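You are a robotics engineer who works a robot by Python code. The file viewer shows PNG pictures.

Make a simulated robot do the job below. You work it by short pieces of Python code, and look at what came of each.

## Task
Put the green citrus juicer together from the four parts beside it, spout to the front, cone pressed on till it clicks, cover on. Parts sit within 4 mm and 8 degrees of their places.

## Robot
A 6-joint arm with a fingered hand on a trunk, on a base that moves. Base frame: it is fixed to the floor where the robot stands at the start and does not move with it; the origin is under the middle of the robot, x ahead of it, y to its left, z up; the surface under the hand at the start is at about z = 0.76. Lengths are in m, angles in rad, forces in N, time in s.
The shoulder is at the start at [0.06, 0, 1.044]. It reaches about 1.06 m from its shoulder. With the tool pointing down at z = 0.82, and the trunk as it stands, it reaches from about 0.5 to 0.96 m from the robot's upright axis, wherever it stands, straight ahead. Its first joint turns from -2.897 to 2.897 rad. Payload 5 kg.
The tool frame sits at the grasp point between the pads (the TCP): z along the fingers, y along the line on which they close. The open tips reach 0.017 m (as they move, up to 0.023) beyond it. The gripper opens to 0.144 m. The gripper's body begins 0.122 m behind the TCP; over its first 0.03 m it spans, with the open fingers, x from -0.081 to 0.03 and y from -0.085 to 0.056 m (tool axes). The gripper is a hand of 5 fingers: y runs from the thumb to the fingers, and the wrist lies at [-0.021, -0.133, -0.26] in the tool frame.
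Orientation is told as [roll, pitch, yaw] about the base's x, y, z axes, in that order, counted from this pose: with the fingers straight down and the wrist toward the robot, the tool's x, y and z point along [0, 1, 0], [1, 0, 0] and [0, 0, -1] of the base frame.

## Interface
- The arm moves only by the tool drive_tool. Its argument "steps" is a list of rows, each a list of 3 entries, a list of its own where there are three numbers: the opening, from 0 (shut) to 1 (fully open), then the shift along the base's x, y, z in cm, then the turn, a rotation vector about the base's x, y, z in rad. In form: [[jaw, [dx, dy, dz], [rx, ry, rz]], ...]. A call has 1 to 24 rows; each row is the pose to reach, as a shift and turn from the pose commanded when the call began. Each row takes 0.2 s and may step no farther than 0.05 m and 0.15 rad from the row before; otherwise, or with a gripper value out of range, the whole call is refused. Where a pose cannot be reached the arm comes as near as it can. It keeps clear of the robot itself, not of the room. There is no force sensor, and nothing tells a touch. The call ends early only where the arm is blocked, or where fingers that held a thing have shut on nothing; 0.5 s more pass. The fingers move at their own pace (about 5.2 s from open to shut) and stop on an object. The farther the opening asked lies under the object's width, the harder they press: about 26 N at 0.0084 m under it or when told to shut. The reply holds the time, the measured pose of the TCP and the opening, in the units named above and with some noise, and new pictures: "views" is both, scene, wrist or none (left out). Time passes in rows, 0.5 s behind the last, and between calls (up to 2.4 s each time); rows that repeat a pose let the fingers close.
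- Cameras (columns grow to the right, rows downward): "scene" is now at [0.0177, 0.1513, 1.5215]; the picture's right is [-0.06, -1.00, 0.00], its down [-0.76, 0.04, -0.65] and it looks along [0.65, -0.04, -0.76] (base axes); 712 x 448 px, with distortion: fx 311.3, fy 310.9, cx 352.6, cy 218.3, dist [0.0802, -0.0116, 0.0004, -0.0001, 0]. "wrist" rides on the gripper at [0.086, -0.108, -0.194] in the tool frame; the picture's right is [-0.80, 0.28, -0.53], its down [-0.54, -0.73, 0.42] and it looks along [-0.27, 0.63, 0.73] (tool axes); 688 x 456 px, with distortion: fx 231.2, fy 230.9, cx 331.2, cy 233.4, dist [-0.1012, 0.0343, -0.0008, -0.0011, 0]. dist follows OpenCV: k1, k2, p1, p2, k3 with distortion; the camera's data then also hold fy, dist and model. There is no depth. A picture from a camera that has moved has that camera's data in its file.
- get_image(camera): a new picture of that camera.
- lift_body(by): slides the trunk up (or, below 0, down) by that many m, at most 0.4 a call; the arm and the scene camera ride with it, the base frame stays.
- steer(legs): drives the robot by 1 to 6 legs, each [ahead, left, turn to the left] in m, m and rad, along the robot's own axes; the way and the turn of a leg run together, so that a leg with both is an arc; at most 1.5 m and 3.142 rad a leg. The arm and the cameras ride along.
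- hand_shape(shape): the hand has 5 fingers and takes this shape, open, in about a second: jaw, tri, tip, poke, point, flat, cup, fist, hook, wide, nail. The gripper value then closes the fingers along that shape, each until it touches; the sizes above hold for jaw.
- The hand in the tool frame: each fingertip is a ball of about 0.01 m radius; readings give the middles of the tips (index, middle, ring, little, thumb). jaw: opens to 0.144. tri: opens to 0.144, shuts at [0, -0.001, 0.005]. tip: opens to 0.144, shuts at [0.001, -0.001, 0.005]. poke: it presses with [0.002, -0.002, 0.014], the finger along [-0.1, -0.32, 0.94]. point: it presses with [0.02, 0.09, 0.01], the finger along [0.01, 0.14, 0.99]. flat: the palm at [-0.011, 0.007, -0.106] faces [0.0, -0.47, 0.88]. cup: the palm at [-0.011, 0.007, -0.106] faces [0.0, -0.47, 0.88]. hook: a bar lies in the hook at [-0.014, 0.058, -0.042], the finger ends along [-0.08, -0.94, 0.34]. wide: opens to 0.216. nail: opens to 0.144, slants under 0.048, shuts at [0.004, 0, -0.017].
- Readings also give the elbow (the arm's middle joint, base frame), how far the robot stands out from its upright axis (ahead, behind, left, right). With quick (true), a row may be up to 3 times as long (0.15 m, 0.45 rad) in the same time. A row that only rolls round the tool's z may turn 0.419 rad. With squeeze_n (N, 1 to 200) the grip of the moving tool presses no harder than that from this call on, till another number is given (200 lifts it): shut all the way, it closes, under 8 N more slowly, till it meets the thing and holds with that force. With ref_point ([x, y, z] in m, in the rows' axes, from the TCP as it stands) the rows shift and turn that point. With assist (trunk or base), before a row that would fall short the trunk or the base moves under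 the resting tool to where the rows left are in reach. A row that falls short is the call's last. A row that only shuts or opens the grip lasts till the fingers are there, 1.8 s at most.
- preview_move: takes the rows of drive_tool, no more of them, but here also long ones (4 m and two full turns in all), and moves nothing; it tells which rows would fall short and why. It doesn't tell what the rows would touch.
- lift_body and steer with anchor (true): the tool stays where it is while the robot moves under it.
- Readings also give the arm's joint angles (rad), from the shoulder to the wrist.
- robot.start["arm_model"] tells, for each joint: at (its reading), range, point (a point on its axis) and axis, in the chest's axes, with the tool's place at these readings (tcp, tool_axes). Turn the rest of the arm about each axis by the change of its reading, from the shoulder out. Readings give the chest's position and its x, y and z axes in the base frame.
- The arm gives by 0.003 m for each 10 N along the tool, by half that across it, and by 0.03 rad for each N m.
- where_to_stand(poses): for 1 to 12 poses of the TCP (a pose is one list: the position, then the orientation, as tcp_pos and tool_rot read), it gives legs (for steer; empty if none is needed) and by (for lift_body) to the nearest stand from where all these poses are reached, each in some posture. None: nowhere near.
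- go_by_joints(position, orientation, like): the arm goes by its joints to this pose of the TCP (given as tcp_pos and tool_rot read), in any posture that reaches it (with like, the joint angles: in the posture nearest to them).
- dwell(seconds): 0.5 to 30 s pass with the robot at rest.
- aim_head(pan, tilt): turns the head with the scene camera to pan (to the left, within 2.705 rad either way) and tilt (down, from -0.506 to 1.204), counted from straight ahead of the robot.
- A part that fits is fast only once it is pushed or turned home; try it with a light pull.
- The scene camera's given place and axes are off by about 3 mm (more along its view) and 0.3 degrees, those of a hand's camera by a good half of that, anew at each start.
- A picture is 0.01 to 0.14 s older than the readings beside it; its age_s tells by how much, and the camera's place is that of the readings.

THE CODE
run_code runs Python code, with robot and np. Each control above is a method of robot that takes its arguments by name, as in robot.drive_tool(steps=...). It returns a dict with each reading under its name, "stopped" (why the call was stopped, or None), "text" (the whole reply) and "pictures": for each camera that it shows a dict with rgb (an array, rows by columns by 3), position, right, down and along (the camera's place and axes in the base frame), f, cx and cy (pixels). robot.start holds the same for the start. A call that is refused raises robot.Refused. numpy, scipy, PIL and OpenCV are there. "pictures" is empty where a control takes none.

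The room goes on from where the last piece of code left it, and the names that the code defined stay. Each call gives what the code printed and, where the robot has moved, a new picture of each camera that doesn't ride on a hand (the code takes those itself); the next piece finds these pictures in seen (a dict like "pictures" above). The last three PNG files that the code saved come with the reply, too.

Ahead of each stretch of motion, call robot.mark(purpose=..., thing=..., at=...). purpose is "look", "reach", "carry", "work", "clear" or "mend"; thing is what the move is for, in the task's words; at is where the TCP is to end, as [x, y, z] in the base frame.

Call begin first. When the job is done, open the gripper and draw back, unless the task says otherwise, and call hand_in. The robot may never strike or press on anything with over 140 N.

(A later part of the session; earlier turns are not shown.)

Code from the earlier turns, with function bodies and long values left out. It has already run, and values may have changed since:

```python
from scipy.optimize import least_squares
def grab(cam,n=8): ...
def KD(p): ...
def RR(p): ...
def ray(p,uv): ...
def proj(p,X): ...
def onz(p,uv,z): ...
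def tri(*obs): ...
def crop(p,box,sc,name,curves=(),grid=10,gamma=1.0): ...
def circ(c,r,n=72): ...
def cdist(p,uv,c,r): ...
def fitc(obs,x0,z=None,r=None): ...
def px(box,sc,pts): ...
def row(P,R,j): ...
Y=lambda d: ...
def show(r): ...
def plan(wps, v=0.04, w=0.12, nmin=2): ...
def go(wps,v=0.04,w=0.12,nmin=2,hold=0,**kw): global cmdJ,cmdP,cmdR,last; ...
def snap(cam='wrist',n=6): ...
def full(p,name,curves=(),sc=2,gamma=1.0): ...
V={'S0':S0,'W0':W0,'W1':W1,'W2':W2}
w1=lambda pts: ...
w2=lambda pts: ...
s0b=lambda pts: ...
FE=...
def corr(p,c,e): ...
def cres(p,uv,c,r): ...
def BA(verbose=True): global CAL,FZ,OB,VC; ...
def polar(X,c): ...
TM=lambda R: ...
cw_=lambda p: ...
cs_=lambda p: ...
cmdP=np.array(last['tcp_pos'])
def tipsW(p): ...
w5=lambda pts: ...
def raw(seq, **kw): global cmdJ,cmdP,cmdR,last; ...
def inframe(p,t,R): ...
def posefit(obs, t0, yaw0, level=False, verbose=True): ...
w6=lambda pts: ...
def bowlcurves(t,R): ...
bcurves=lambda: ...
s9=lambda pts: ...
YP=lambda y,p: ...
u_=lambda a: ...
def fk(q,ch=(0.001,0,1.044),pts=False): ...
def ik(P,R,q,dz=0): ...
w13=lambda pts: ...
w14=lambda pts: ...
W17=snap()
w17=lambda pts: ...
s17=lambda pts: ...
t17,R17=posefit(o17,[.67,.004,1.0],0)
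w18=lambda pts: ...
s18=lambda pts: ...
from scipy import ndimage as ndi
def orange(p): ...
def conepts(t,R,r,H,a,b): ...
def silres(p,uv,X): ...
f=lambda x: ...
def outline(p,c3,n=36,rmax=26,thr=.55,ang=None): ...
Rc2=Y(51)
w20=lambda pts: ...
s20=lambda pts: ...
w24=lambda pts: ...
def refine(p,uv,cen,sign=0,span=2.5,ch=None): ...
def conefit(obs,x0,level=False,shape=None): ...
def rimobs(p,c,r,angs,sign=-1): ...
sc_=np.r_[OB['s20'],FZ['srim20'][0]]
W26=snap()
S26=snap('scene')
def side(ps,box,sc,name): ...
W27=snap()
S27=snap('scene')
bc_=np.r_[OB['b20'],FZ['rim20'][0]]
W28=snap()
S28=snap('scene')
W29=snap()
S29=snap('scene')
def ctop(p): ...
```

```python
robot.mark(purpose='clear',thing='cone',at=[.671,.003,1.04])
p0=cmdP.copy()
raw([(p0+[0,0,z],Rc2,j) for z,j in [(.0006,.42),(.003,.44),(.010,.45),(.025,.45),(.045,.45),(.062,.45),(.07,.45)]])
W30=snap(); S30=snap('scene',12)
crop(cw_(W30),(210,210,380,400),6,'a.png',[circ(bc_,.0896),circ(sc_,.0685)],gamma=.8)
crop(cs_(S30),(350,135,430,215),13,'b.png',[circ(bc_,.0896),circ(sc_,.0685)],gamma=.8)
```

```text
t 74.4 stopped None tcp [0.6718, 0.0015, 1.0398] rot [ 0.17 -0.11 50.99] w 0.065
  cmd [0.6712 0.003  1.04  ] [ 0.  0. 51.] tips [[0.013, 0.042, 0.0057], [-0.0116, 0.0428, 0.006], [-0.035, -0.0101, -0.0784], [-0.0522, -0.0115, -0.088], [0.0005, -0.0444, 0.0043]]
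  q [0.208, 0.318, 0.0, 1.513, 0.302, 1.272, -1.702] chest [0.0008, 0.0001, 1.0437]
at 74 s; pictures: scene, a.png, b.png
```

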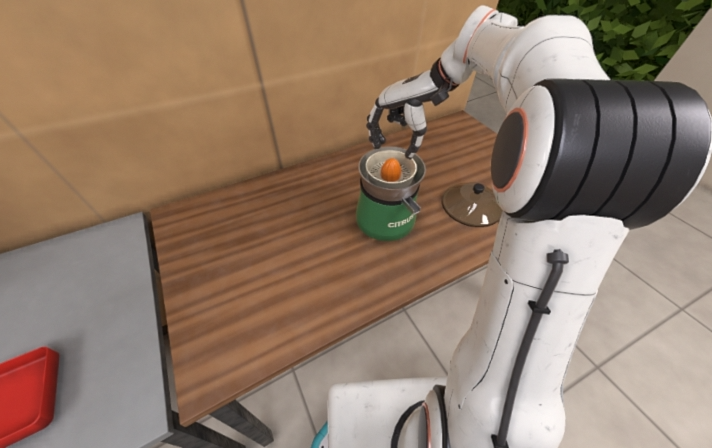

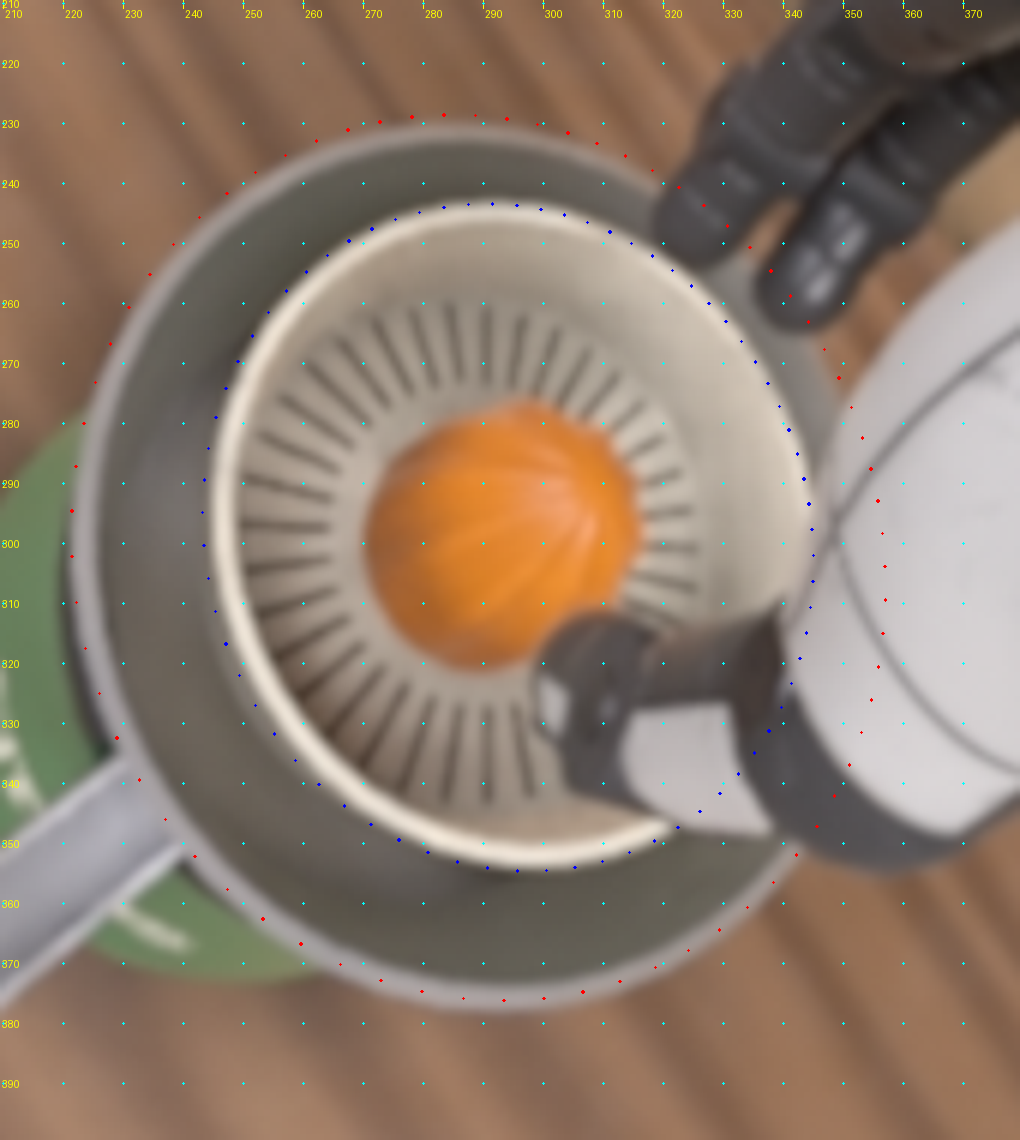

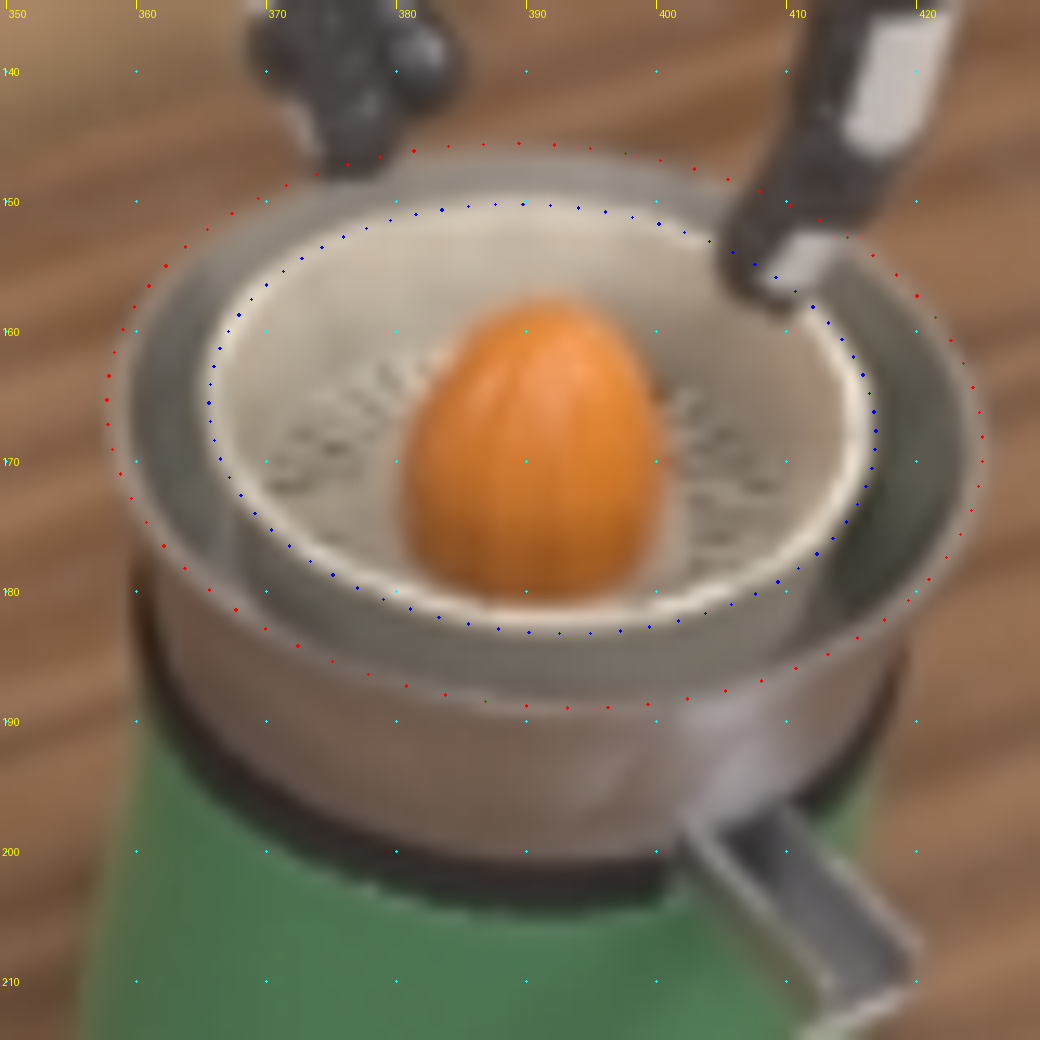

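```python
V.pop('W27'); V.pop('S27'); V['W30']=W30; V['S30']=S30
w30=lambda pts:px((210,210),6,pts); s30=lambda pts:px((350,135),13,pts)
FE['rim20'][3]['W30']=w30([(71,540),(93,400),(160,265),(300,155),(460,121),(620,165),(100,715),(230,905),(350,980),(500,1011),(670,975),(780,885)])
FE['rim20'][3]['S30']=s30([(108,405),(135,315),(225,222),(520,143),(150,530),(260,628),(400,686),(570,709),(740,688),(890,618),(970,520),(988,450),(940,318)])
FE['brim'][3]['W30']=w30([(59,600),(66,680),(90,755)])
BA(False)
for k in ('base','b20','s20'): print(k,np.round(OB[k],4))
rw=rimobs(VC['W30'],sc_+[.001,.001,0],.0685,np.r_[10:250:10]); rs=rimobs(VC['S30'],sc_+[.001,.001,0],.0685,np.r_[-30:270:12])
SR2=('c',.0365,FZ['srim20'][1])
t30,R30=posefit([(VC['W30'],SR2,rw),(VC['S30'],SR2,rs)],[.673,.004,.939],0)
inner=w30([(331,527),(333,497),(341,468),(355,443),(409,394),(436,385),(462,381),(489,382),(333,560),(342,590),(355,618),(371,642),(408,683),(432,696),(459,703),(487,705),(518,702),(650,549),(647,578),(640,482)])
print('slot ring',fitc([(VC['W30'],inner)],[.673,.004,.9425,.037],z=.9425))
print('cone foot',fitc([(VC['W30'],w30([(362,550),(368,505),(385,465),(370,600),(395,640),(435,667),(480,675),(520,667)]))],[.673,.004,.944,.028],z=.944,r=.0285))
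print('spout',polar(onz(VC['W30'],w30([(115,758),(181,850),(20,832),(50,955)]),.929),OB['b20']))
full(VC['W30'],'a.png',[circ(np.r_[OB['cov'],FZ['crim'][0]],FZ['crim'][1]),[np.r_[OB['cov'],FZ['knob'][0]]]])
```

```text
base [0.6714 0.0039]
b20 [0.6711 0.0039]
s20 [0.6725 0.0034]
pos [0.6748 0.0057 0.9395] tilt [ 0.16 -0.2 ] yaw -1.8 res [0.15, 0.19]
slot ring (array([0.6783, 0.0061, 0.9425, 0.0381]), 0.67)
cone foot (array([0.6734, 0.0045, 0.944 , 0.0285]), 0.32)
spout [[81.1, 196.7], [81.0, 212.4], [101.4, 198.4], [108.8, 210.0]]
at 74 s; pictures: a.png
```

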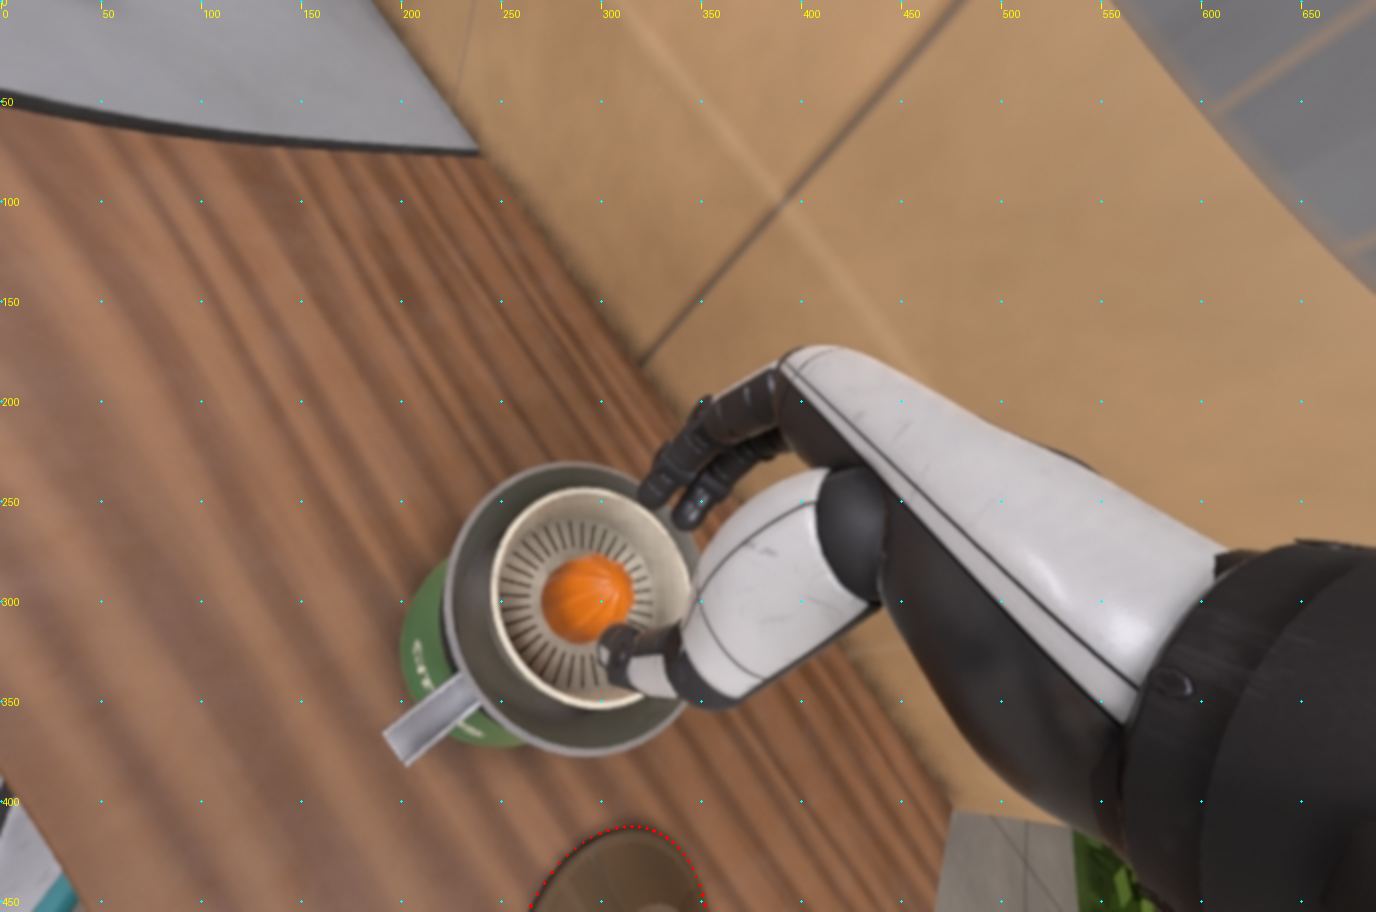

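```python
def ridge(p,c,r,angs,half=.005):
    # centre line of a bright rim, traced along the radius in the rim's plane
    g=p['rgb'].mean(2); out=[]
    rr=np.arange(r-half,r+half,.0001)
    for a in np.radians(angs):
        v=0
        for da in (-.03,0,.03):
            P=proj(p,np.c_[c[0]+rr*np.cos(a+da),c[1]+rr*np.sin(a+da),np.full(len(rr),c[2])]); v=v+ndi.map_coordinates(g,P[:,::-1].T,order=3)
        out.append(v/3)
    return rr,np.array(out)
def edgefit(p,c,r,angs,sign,half=.005):
    rr,v=ridge(p,c,r,angs,half); gr=ndi.gaussian_filter1d(v,4,axis=1,order=1); e=rr[np.argmax(sign*gr,1)]
    a=np.radians(angs); s=least_squares(lambda x:(x[0]*np.cos(a)+x[1]*np.sin(a)+x[2]-e)*1000,[0,0,r],loss='soft_l1',f_scale=.3)
    return np.r_[c[:2]+s.x[:2],s.x[2]],np.sqrt(np.mean(s.fun**2))
for nm,p,an in [('W12',VC['W12'],np.r_[75:265:6]),('W20',VC['W20'],np.r_[60:170:6]),('W24',VC['W24'],np.r_[75:235:6]),('W25',VC['W25'],np.r_[75:235:6]),('W26',cw_(W26),np.r_[75:235:6]),('W29',cw_(W29),np.r_[75:230:6]),('W30',VC['W30'],np.r_[75:235:6]),
                ('S20',VC['S20'],np.r_[20:330:8]),('S24',VC['S24'],np.r_[80:280:8]),('S30',VC['S30'],np.r_[-30:280:8])]:
    b,eb=edgefit(p,np.r_[OB['b20'],.977],.0855,an,+1,.004)
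    if nm=='W12': print(nm,np.round(b*1000,1),'shaft top',np.round(onz(p,FE['shaft'][3]['W12'],.9745)[0]*1000,1)); continue
    s_,es=edgefit(p,np.r_[OB['s20'],.976],.0685,an,-1,.005)
    print(nm,'bowl',np.round(b*1000,1),round(eb,2),'str',np.round(s_*1000,1),round(es,2),'diff',np.round((s_-b)[:2]*1000,1))
for z in (.9425,.946,.949):
    print(z,'W20 hole',fitc([(VC['W20'],px((280,250),20,[(258,510),(275,460),(310,440),(280,580),(335,630),(390,645),(435,618),(448,580)]))],[.672,.004,z,.008],z=z))
print('W20 shaft top',onz(VC['W20'],FE['shaft'][3]['W20'],.9745))
```

```text
W12 [671.8   4.3  85.4] shaft top [671.3   3.7 974.5]
W20 bowl [669.7   2.4  84.7] 0.16 str [672.9   2.6  69.1] 0.2 diff [3.2 0.2]
W24 bowl [670.6   3.5  85.3] 0.04 str [672.7   3.4  68.5] 0.07 diff [ 2.  -0.1]
W25 bowl [670.1   3.3  84.9] 0.07 str [672.2   3.4  68.2] 0.08 diff [2.1 0. ]
W26 bowl [670.5   3.5  85.5] 0.05 str [672.7   3.5  68.7] 0.07 diff [2.2 0. ]
W29 bowl [671.2   3.1  85.2] 0.04 str [675.4   5.   68.4] 0.07 diff [4.2 1.9]
W30 bowl [671.    3.6  85.4] 0.05 str [674.9   5.6  68.6] 0.1 diff [3.9 1.9]
S20 bowl [669.5   4.   85.3] 0.9 str [672.6   3.1  68.6] 0.81 diff [ 3.1 -0.9]
S24 bowl [670.    4.1  85.5] 0.62 str [672.9   3.2  68.6] 0.8 diff [ 2.8 -0.9]
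S30 bowl [668.4   4.3  84.6] 1.46 str [674.9   5.   69. ] 0.41 diff [6.5 0.7]
0.9425 W20 hole (array([0.6736, 0.0039, 0.9425, 0.0084]), 0.1)
0.946 W20 hole (array([0.6709, 0.0024, 0.946 , 0.0083]), 0.1)
0.949 W20 hole (array([0.6686, 0.0012, 0.949 , 0.0082]), 0.1)
W20 shaft top [[0.67042068 0.00183783 0.9745    ]]
at 74 s; pictures: none, as the robot has not moved
```

```python
print('pinch tips in strainer frame',polar(R17.inv().apply(tipsW(W17)-t17),[0,0]),np.round(R17.inv().apply(tipsW(W17)-t17)[:,2],4))
Rn=Y(31); un=u_(31); ax=np.r_[OB['base'],0]
pa=ax-.0875*un+[0,0,.9745]; pb=ax-.0938*un+[0,0,.975]
robot.mark(purpose='mend',thing='strainer',at=pb.tolist())
go([(pa+.006*un+[0,0,.05],Rn,.45),(pa+[0,0,.025],Rn,.45),(pa,Rn,.45)],v=.016,squeeze_n=25)
W31=snap()
def rel(p,an=np.r_[70:185:6]):
    b,eb=edgefit(p,np.r_[OB['b20'],.977],.0855,an,+1,.005); s_,es=edgefit(p,np.r_[OB['s20'],.976],.0685,an,-1,.006)
    print('bowl',np.round(b*1000,1),round(eb,2),'str',np.round(s_*1000,1),round(es,2),'diff',np.round((s_-b)[:2]*1000,1))
rel(cw_(W31))
crop(cw_(W31),(250,150,420,340),6,'a.png',[circ(bc_,.0896),circ(np.r_[OB['base'],.976],.0685),tipsW(W31)],gamma=.8)
```

```text
pinch tips in strainer frame [[57.2, 199.4], [56.7, 225.1], [115.3, 230.7], [126.4, 236.7], [72.7, 212.1]] [0.0302 0.0307 0.1136 0.1194 0.0239]
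t 76.7 stopped None tcp [0.5974, -0.0417, 0.9756] rot [ 0.11 -0.11 31.11] w 0.0642
  cmd [ 0.5964 -0.0412  0.9745] [ 0.  0. 31.] tips [[0.013, 0.042, 0.0057], [-0.0131, 0.0425, 0.0046], [-0.035, -0.0101, -0.0784], [-0.0522, -0.0115, -0.088], [0.0005, -0.0444, 0.0043]]
  q [0.291, 0.087, 0.0, 1.97, 0.487, 0.873, -1.517] chest [0.0009, 0.0008, 1.0451]
bowl [671.6   3.   86.1] 0.08 str [676.5   4.9  69.5] 0.14 diff [4.9 1.8]
at 77 s; pictures: scene, a.png
```

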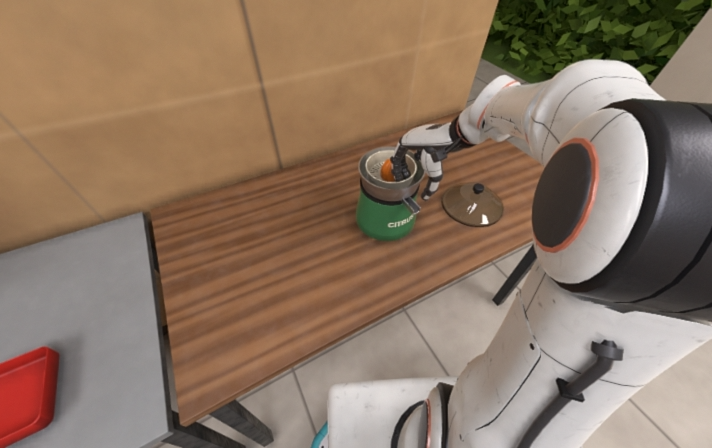

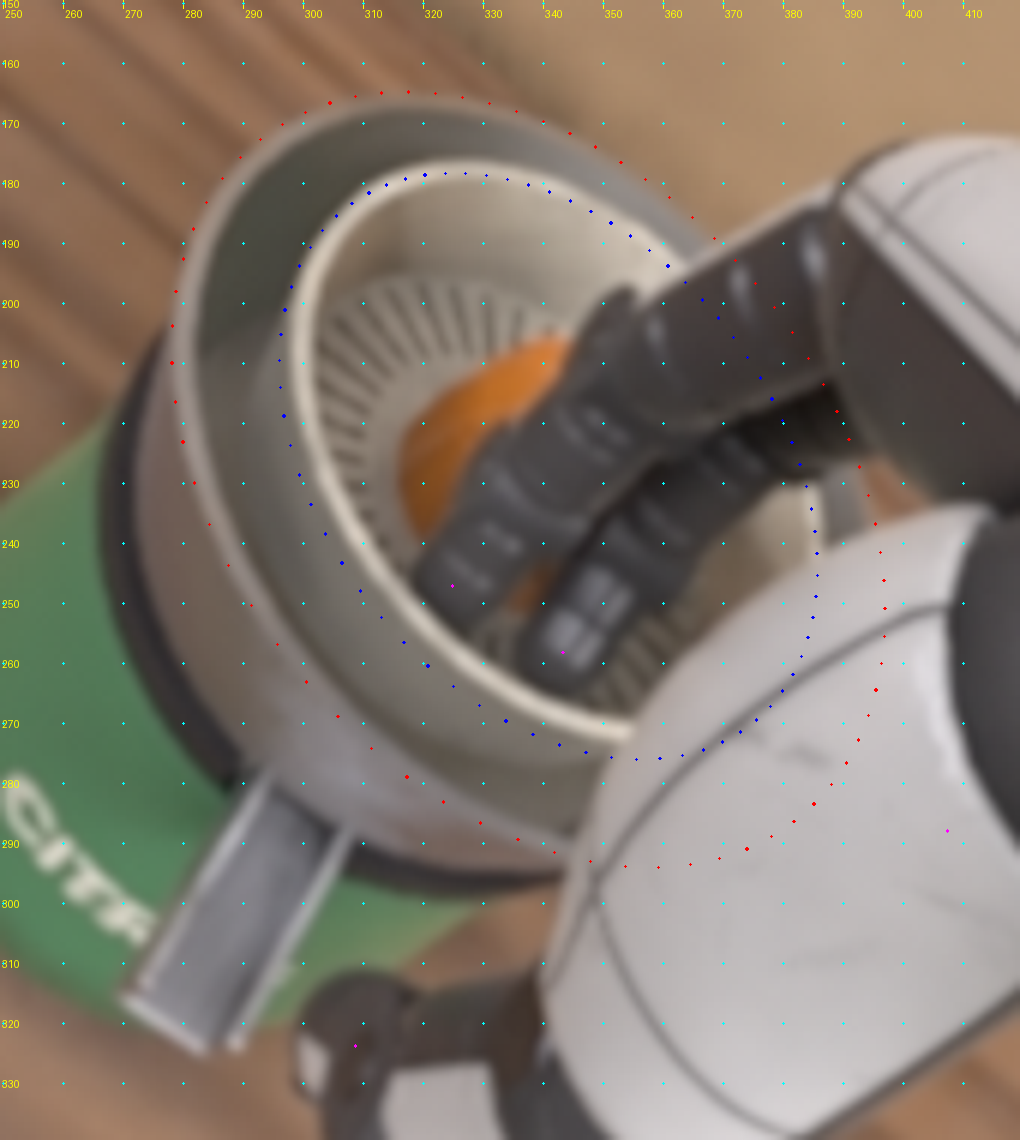

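```python
pb=ax-.0948*un+[0,0,.975]
go([(pb,Rn,.45)],v=.0018)
W32=snap(); rel(cw_(W32))
crop(cw_(W32),(250,150,420,340),6,'a.png',[circ(bc_,.0896),circ(np.r_[OB['base'],.976],.0685),tipsW(W32)],gamma=.8)
```

```text
t 78.3 stopped None tcp [0.5898, -0.0449, 0.9749] rot [ 0.    0.06 31.17] w 0.0649
  cmd [ 0.5902 -0.045   0.975 ] [ 0.  0. 31.] tips [[0.0128, 0.0436, 0.0061], [-0.0137, 0.0432, 0.0052], [-0.035, -0.0101, -0.0784], [-0.0522, -0.0115, -0.088], [0.0005, -0.0444, 0.0043]]
  q [0.3, 0.073, 0.0, 1.986, 0.487, 0.878, -1.529] chest [0.0011, 0.0009, 1.045]
bowl [670.2   3.5  85.7] 0.12 str [672.3   4.2  69.3] 0.17 diff [2.1 0.8]
at 78 s; pictures: scene, a.png
```

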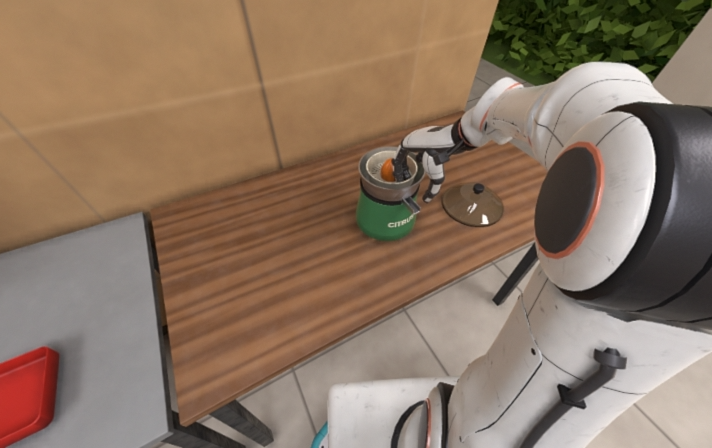

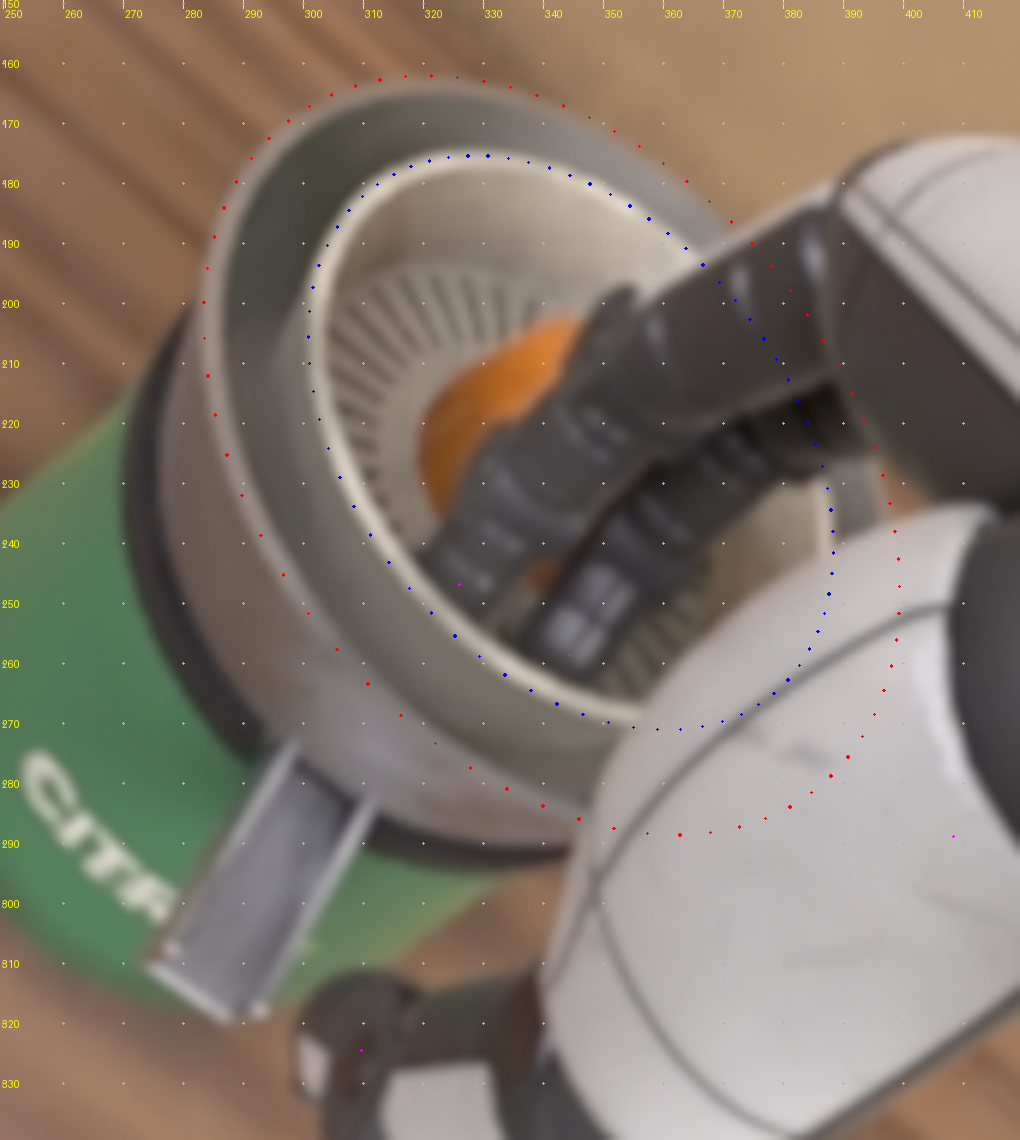

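```python
robot.mark(purpose='clear',thing='strainer',at=[.62,-.045,1.04])
go([(pb+.003*un+[0,0,.003],Rn,.45),(pb+.004*un+[0,0,.03],Rn,.45),([.62,-.045,1.04],Rn,.42)],v=.016)
W33=snap(); S33=snap('scene'); rel(cw_(W33),np.r_[50:210:6])
crop(cw_(W33),(220,180,390,370),6,'a.png',[circ(bc_,.0896),circ(np.r_[OB['base'],.976],.0685)],gamma=.8)
print(OB['cov'],FZ['knob'],FZ['crim'])
```

```text
t 79.9 stopped None tcp [0.6199, -0.0455, 1.0404] rot [ 0.11  0.11 31.28] w 0.0602
  cmd [ 0.62  -0.045  1.04 ] [ 0.  0. 31.] tips [[0.0138, 0.0403, 0.0063], [-0.0134, 0.0404, 0.0056], [-0.035, -0.0101, -0.0784], [-0.0522, -0.0115, -0.088], [-0.0003, -0.0421, 0.0042]]
  q [0.281, 0.096, 0.0, 1.792, 0.335, 1.03, -1.408] chest [0.0012, 0.0009, 1.045]
bowl [670.7   1.1  85.4] 0.11 str [672.    2.   68.8] 0.13 diff [1.3 0.9]
[ 0.71467192 -0.28851409] [0.83936904] [0.76178781 0.09828082]
at 80 s; pictures: scene, a.png
```

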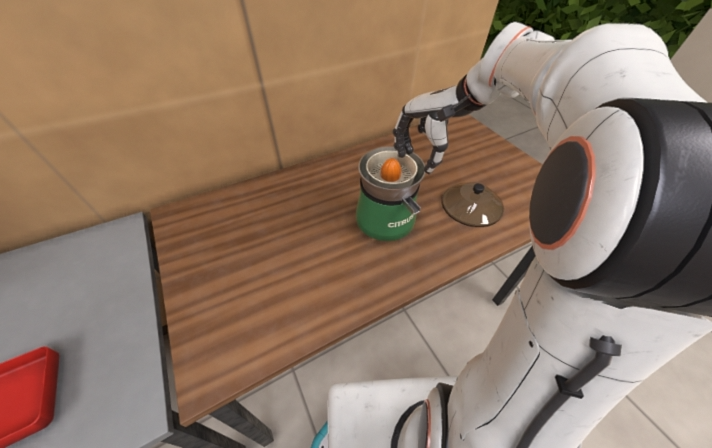

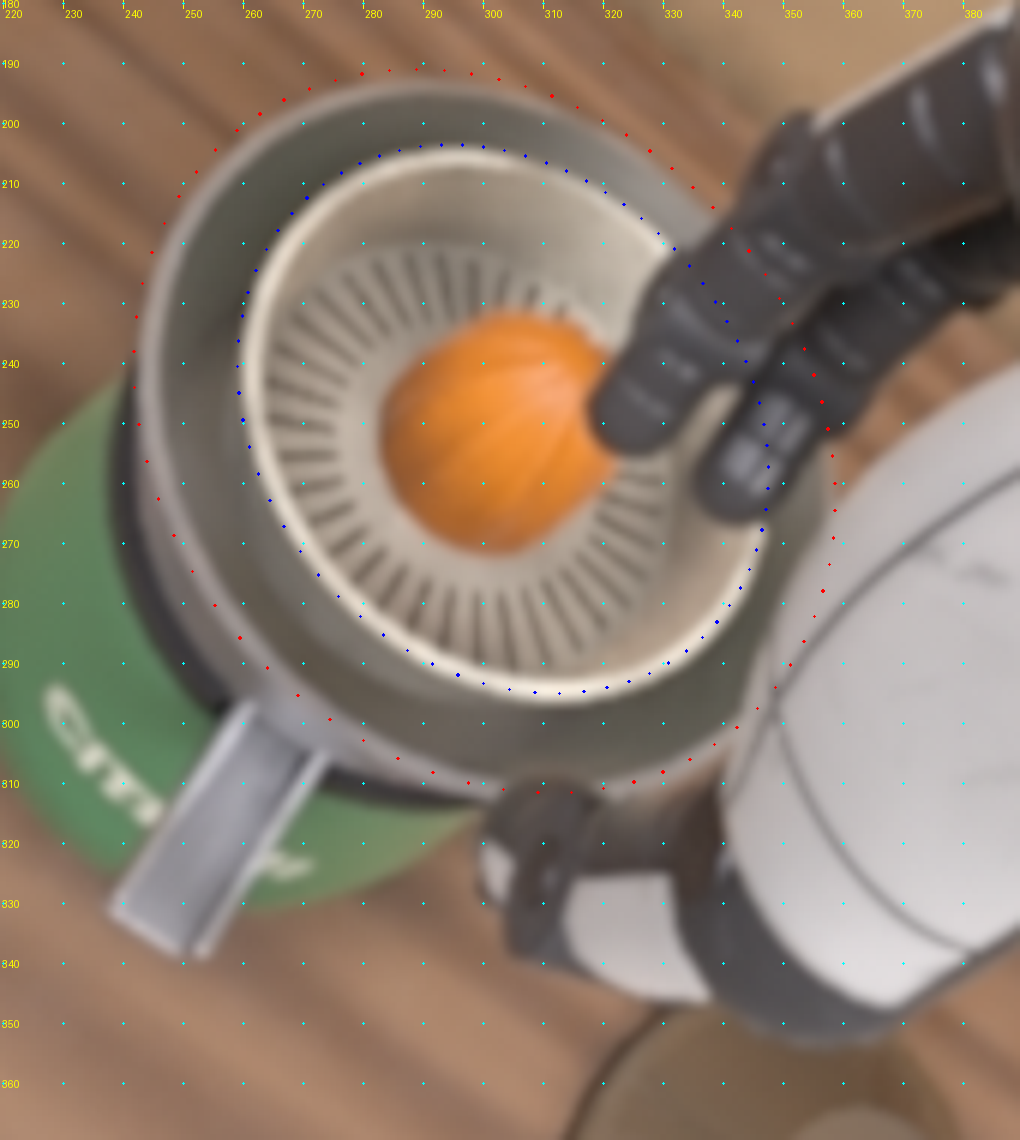

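```python
Rk=Y(31)
robot.mark(purpose='reach',thing='cover',at=[.716,-.287,.836])
go([([.675,-.19,1.015],Rk,.4),([.712,-.278,.93],Rk,.38),([.716,-.2875,.872],Rk,.38)],v=.035)
W34=snap(); S34=snap('scene')
kc=[circ(np.r_[OB['cov'],FZ['crim'][0]],FZ['crim'][1]),circ(np.r_[OB['cov'],FZ['knob'][0]],.015,20)]
crop(cw_(W34),(210,220,370,390),7,'a.png',kc,gamma=.7)
crop(cs_(S34),(430,150,520,235),12,'b.png',kc,gamma=.7)
```

```text
t 83.2 stopped None tcp [0.7158, -0.2841, 0.8707] rot [ 0.    0.06 31.17] w 0.0554
  cmd [ 0.716  -0.2875  0.872 ] [ 0.  0. 31.] tips [[0.0115, 0.0382, 0.0062], [-0.0122, 0.0382, 0.0044], [-0.035, -0.0101, -0.0784], [-0.0519, -0.0121, -0.0867], [0.0001, -0.0391, 0.004]]
  q [0.593, 0.778, 0.0, 1.227, 0.417, 1.134, -1.819] chest [0.002, -0.0008, 1.0443]
at 83 s; pictures: scene, a.png, b.png
```

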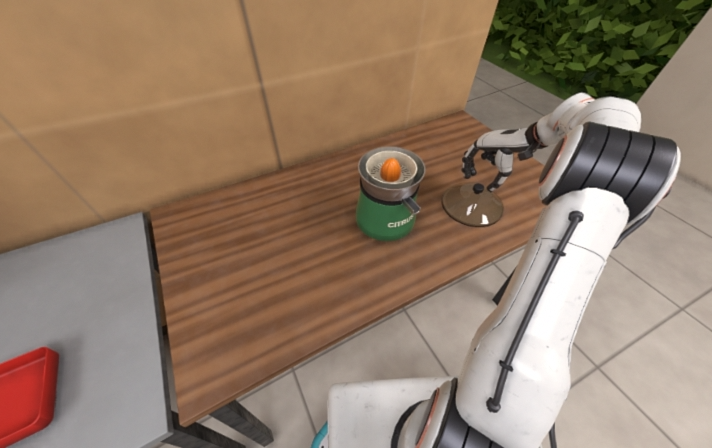

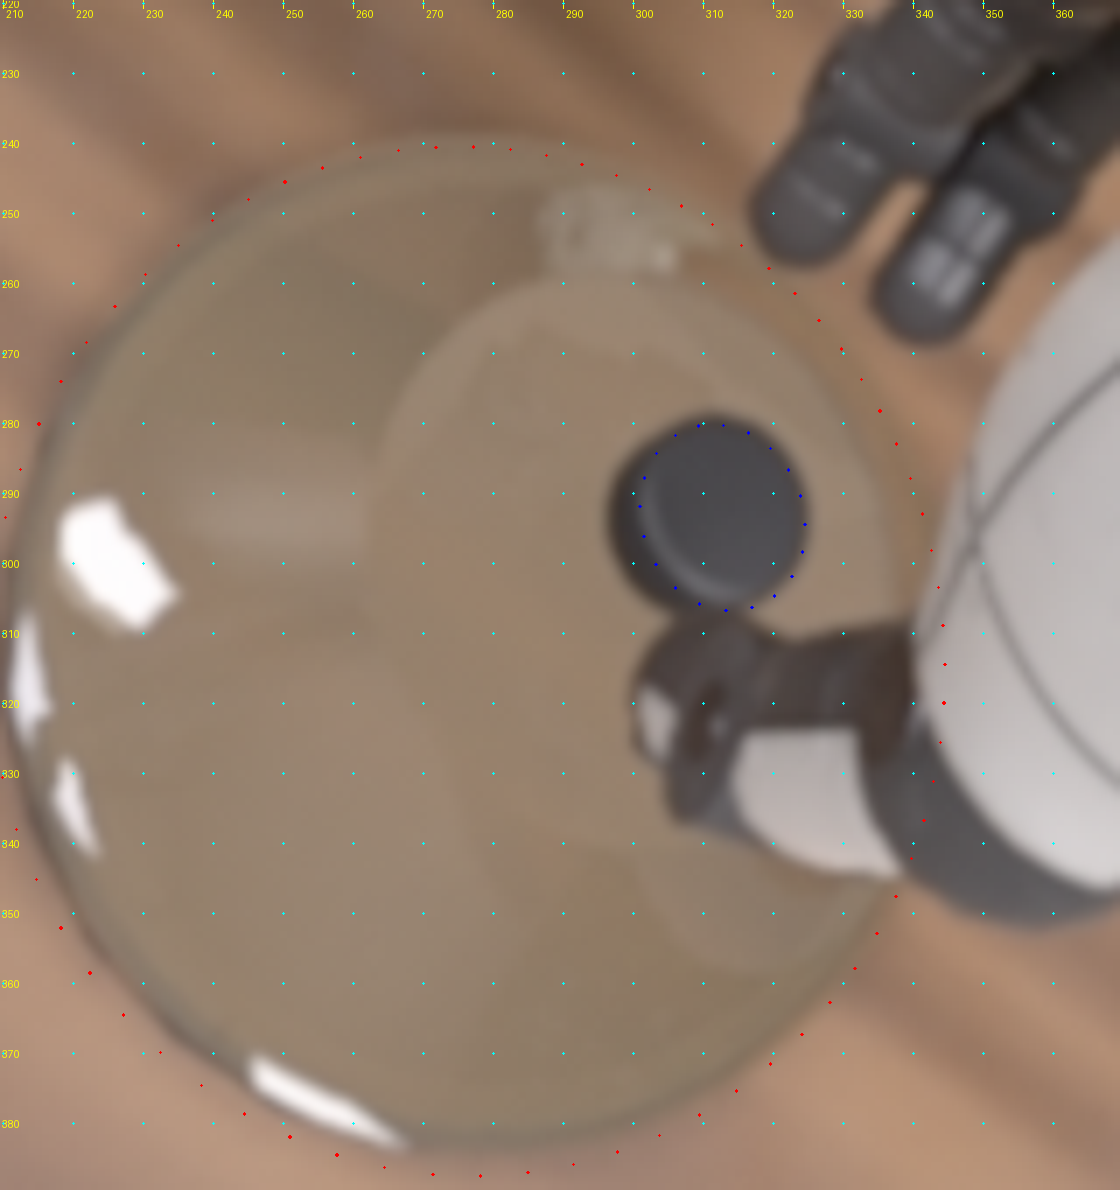

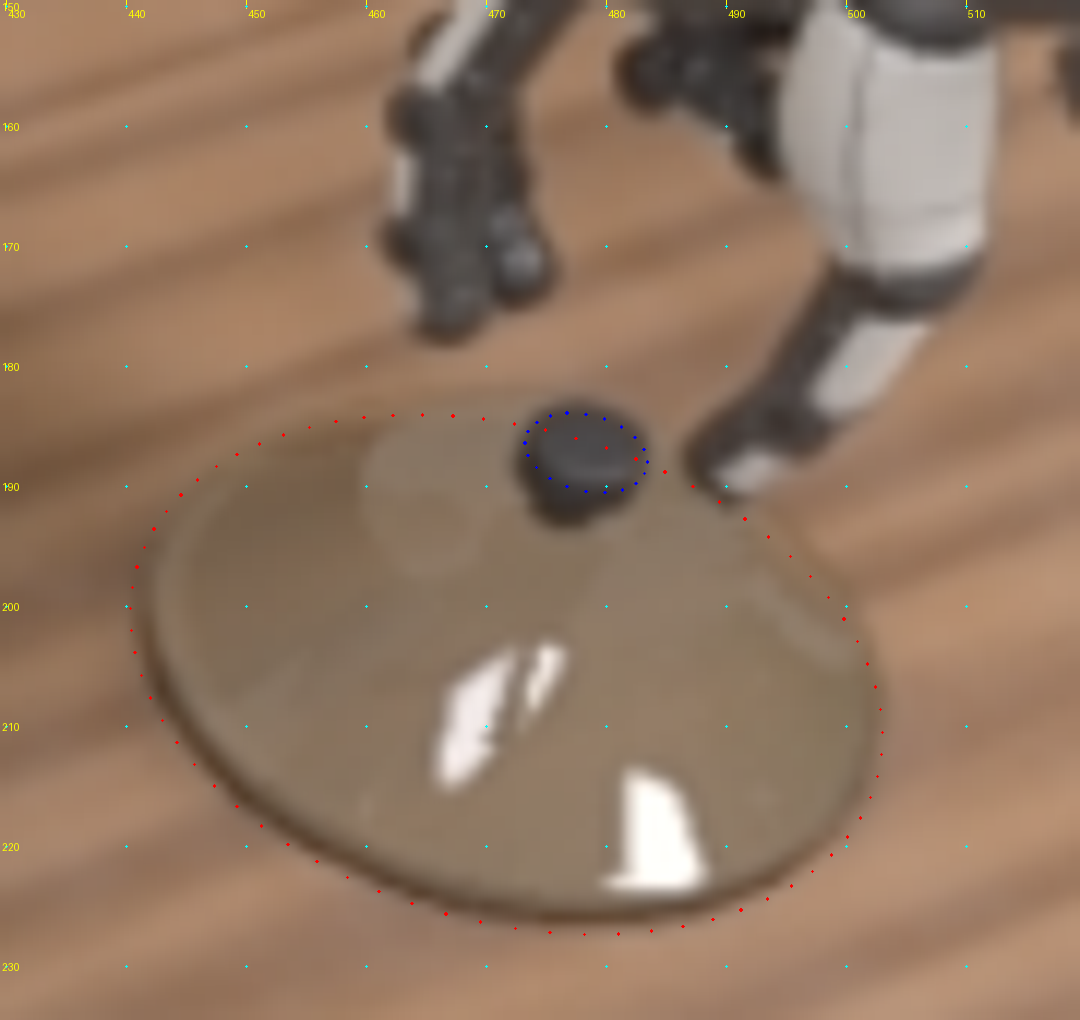

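```python
V['W34']=W34; V['S34']=S34
w34=lambda pts:px((210,220),7,pts); s34=lambda pts:px((430,150),12,pts)
FE.pop('crim')
FE['knob'][3]['W34']=w34([(725,510)]); FE['knob'][3]['S34']=s34([(586,445)])
FE['cflat']=['cov',.815,.048,{'W34':w34([(372,520),(390,415),(450,328),(560,279),(700,305),(800,380),(870,490),(893,590)]),'S34':s34([(358,490),(380,440),(450,402),(540,388),(660,425),(385,555)])}]
FE['cskirt']=['cov',.762,.096,{'W34':w34([(8,690),(25,820),(95,955),(210,1072),(350,1136),(480,1152),(640,1118),(770,1045),(870,935)]),'S34':s34([(152,600),(172,690),(250,795),(390,875),(570,908),(740,888),(845,815)])}]
FE['cskirt2']=['cov',.768,.096,{'W34':w34([(200,225),(300,163),(470,130),(620,165),(700,218)]),'S34':s34([(220,462),(290,422),(870,620),(888,700)])}]
BA(False)
print(np.round(OB['cov'],4),{k:np.round(FZ[k],4) for k in ('knob','cflat','cskirt','cskirt2')})
for z in (.826,.829,.832): print(z,polar(onz(VC['W34'],w34([(606,520),(622,575),(660,610)]),z),OB['cov']))
print('top',polar(onz(VC['W34'],w34([(716,411),(785,450),(811,530)]),FZ['knob'][0]),OB['cov']))
print(fitc([(VC[k],v) for k,v in FE['cskirt'][3].items()],[.715,-.288,.76,.096],z=.760))
print(fitc([(VC[k],v) for k,v in FE['cskirt'][3].items()]+[(VC[k],v) for k,v in FE['cskirt2'][3].items()],[.715,-.288,.76,.096]))
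```

```text
[ 0.7131 -0.2872] {'knob': array([0.8422]), 'cflat': array([0.8149, 0.0491]), 'cskirt': array([0.7663, 0.0949]), 'cskirt2': array([0.7686, 0.0971])}
0.826 [[12.6, 139.9], [12.4, 182.9], [13.2, 221.7]]
0.829 [[14.0, 143.6], [13.9, 181.5], [14.2, 216.3]]
0.832 [[15.4, 146.7], [15.4, 180.4], [15.3, 211.7]]
top [[16.2, 57.4], [16.3, 7.3], [16.4, 318.1]]
(array([ 0.7147, -0.2888,  0.76  ,  0.0953]), 0.72)
(array([ 0.7131, -0.2859,  0.7695,  0.0954]), 0.62)
at 83 s; pictures: none, as the robot has not moved
```

```python
gK=np.array([.7160,-.2873,.8405])
robot.mark(purpose='reach',thing='cover',at=gK.tolist())
go([(gK,Rk,.33)],v=.012)
W35=snap()
raw([(gK,Rk,0),(gK,Rk,0)],squeeze_n=20)
W36=snap()
side([W35,W36],(215,200,375,390),4,'a.png')
```

```text
t 84.5 stopped None tcp [0.715, -0.2842, 0.8416] rot [ 0.11  0.06 31.17] w 0.0469
  cmd [ 0.716  -0.2873  0.8405] [ 0.  0. 31.] tips [[0.012, 0.0331, 0.0057], [-0.0121, 0.0344, 0.0066], [-0.0347, -0.0097, -0.0784], [-0.0516, -0.011, -0.0876], [-0.0004, -0.0344, 0.0042]]
  q [0.592, 0.812, 0.0, 1.244, 0.456, 1.089, -1.845] chest [0.002, -0.0009, 1.0443]
t 86.8 stopped None tcp [0.7148, -0.2844, 0.8413] rot [ 0.   -0.06 31.17] w 0.0191
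  cmd [ 0.716  -0.2873  0.8405] [ 0.  0. 31.] tips [[0.0119, 0.0118, 0.0058], [-0.013, 0.0162, 0.0045], [-0.0352, -0.0101, -0.0875], [-0.0519, -0.0083, -0.0976], [-0.0002, -0.0268, 0.0039]]
  q [0.593, 0.812, 0.0, 1.246, 0.457, 1.089, -1.847] chest [0.002, -0.0009, 1.0443]
at 87 s; pictures: scene, a.png
```

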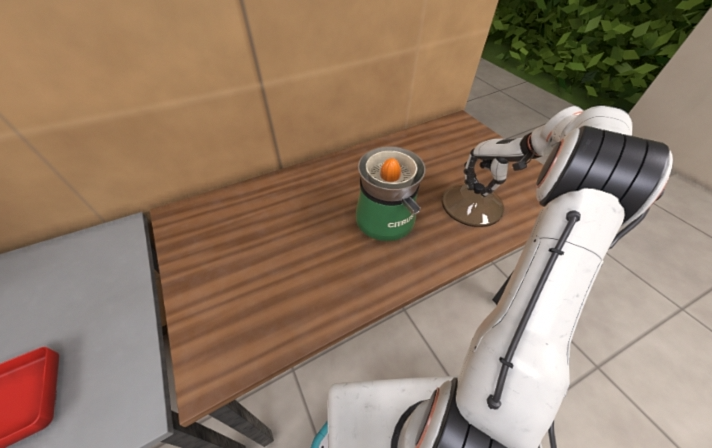

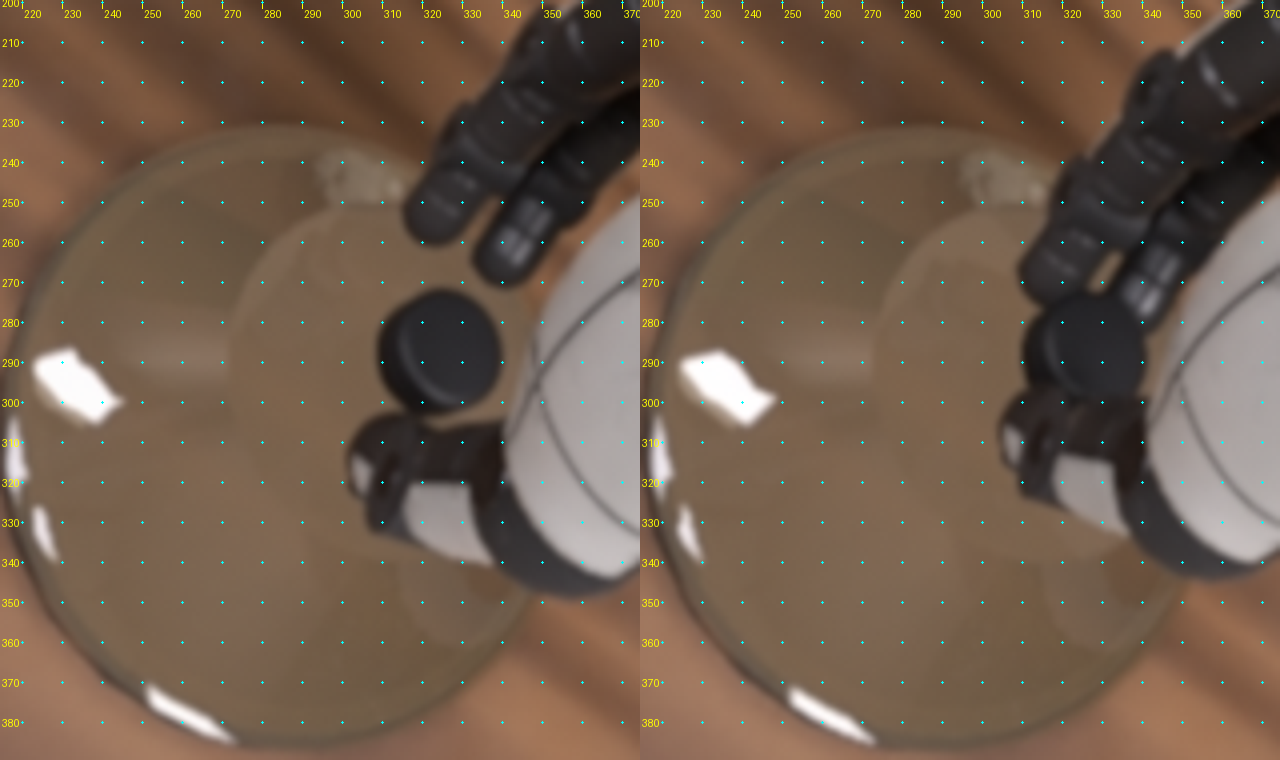

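```python
robot.mark(purpose='carry',thing='cover',at=[.673,.008,1.055])
go([(gK+[0,0,.07],Rk,0)],v=.016)
W37=snap()
side([W36,W37],(205,200,375,400),4,'a.png')
```

```text
t 88.4 stopped None tcp [0.7165, -0.2847, 0.9122] rot [ 0.    0.06 31.17] w 0.0184
  cmd [ 0.716  -0.2873  0.9105] [ 0.  0. 31.] tips [[0.0119, 0.0118, 0.0058], [-0.013, 0.0162, 0.0045], [-0.0346, -0.0061, -0.0926], [-0.0534, -0.0065, -0.1004], [-0.0002, -0.0268, 0.0039]]
  q [0.593, 0.738, 0.0, 1.187, 0.36, 1.21, -1.782] chest [0.002, -0.0009, 1.0443]
at 88 s; pictures: scene, a.png
```

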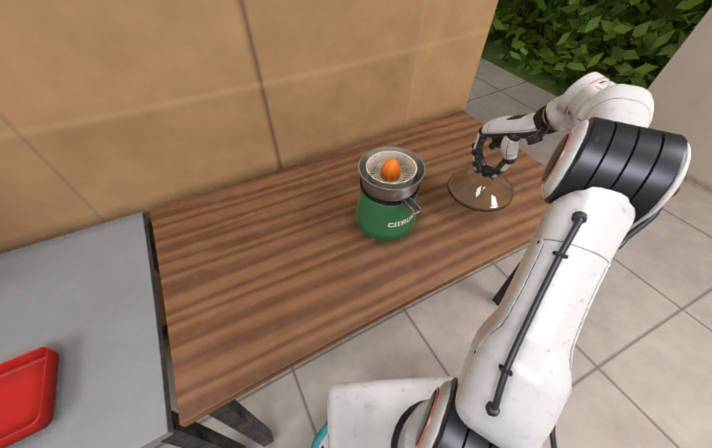

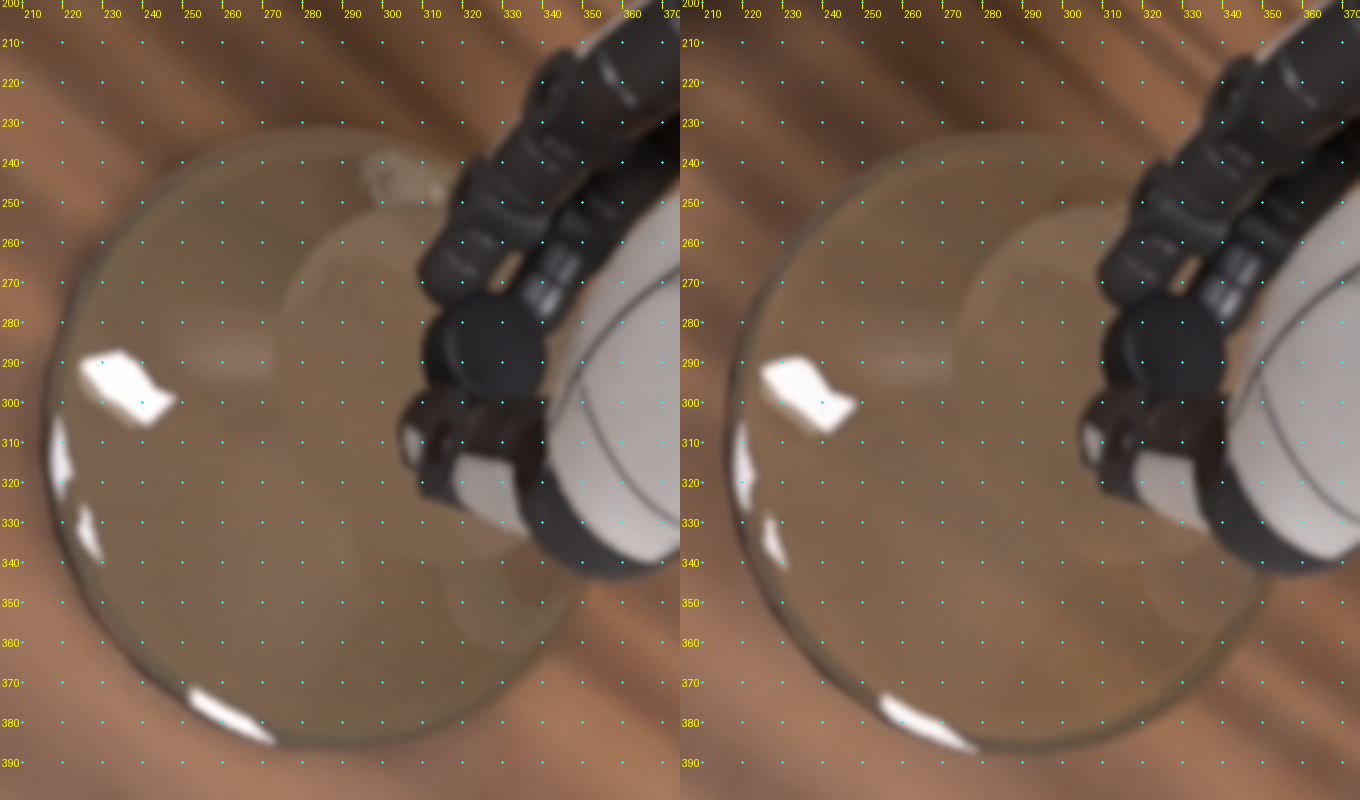

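```python
Rk2=Y(45); offK=np.array([-.002,-.005,.082])
hvK=np.r_[OB['b20'],.992]-TM(Rk2)@offK+[0,-.001,0]
go([([.712,-.27,1.05],Y(34),0),([.70,-.19,1.112],Y(38),0),([.679,-.04,1.112],Y(44),0),(hvK,Rk2,0)],v=.03)
W38=snap(); S38=snap('scene',12)
bc_=np.r_[OB['b20'],FZ['rim20'][0]]
cv_=[circ(bc_,.0896),circ(np.r_[OB['b20'],.992],.0955)]
crop(cw_(W38),(200,215,370,405),6,'a.png',cv_,gamma=.7)
crop(cs_(S38),(345,115,440,215),11,'b.png',cv_,gamma=.7)
```

```text
t 92.4 stopped None tcp [0.6755, 0.0093, 1.0756] rot [ 0.17  0.23 44.81] w 0.0178
  cmd [0.6732 0.0078 1.074 ] [ 0.  0. 45.] tips [[0.0119, 0.0118, 0.0058], [-0.013, 0.0162, 0.0045], [-0.0346, -0.0061, -0.0926], [-0.0534, -0.0065, -0.1004], [-0.0002, -0.0268, 0.0039]]
  q [0.183, 0.274, 0.0, 1.484, 0.251, 1.253, -1.524] chest [0.0013, 0.0003, 1.0436]
at 92 s; pictures: scene, a.png, b.png
```

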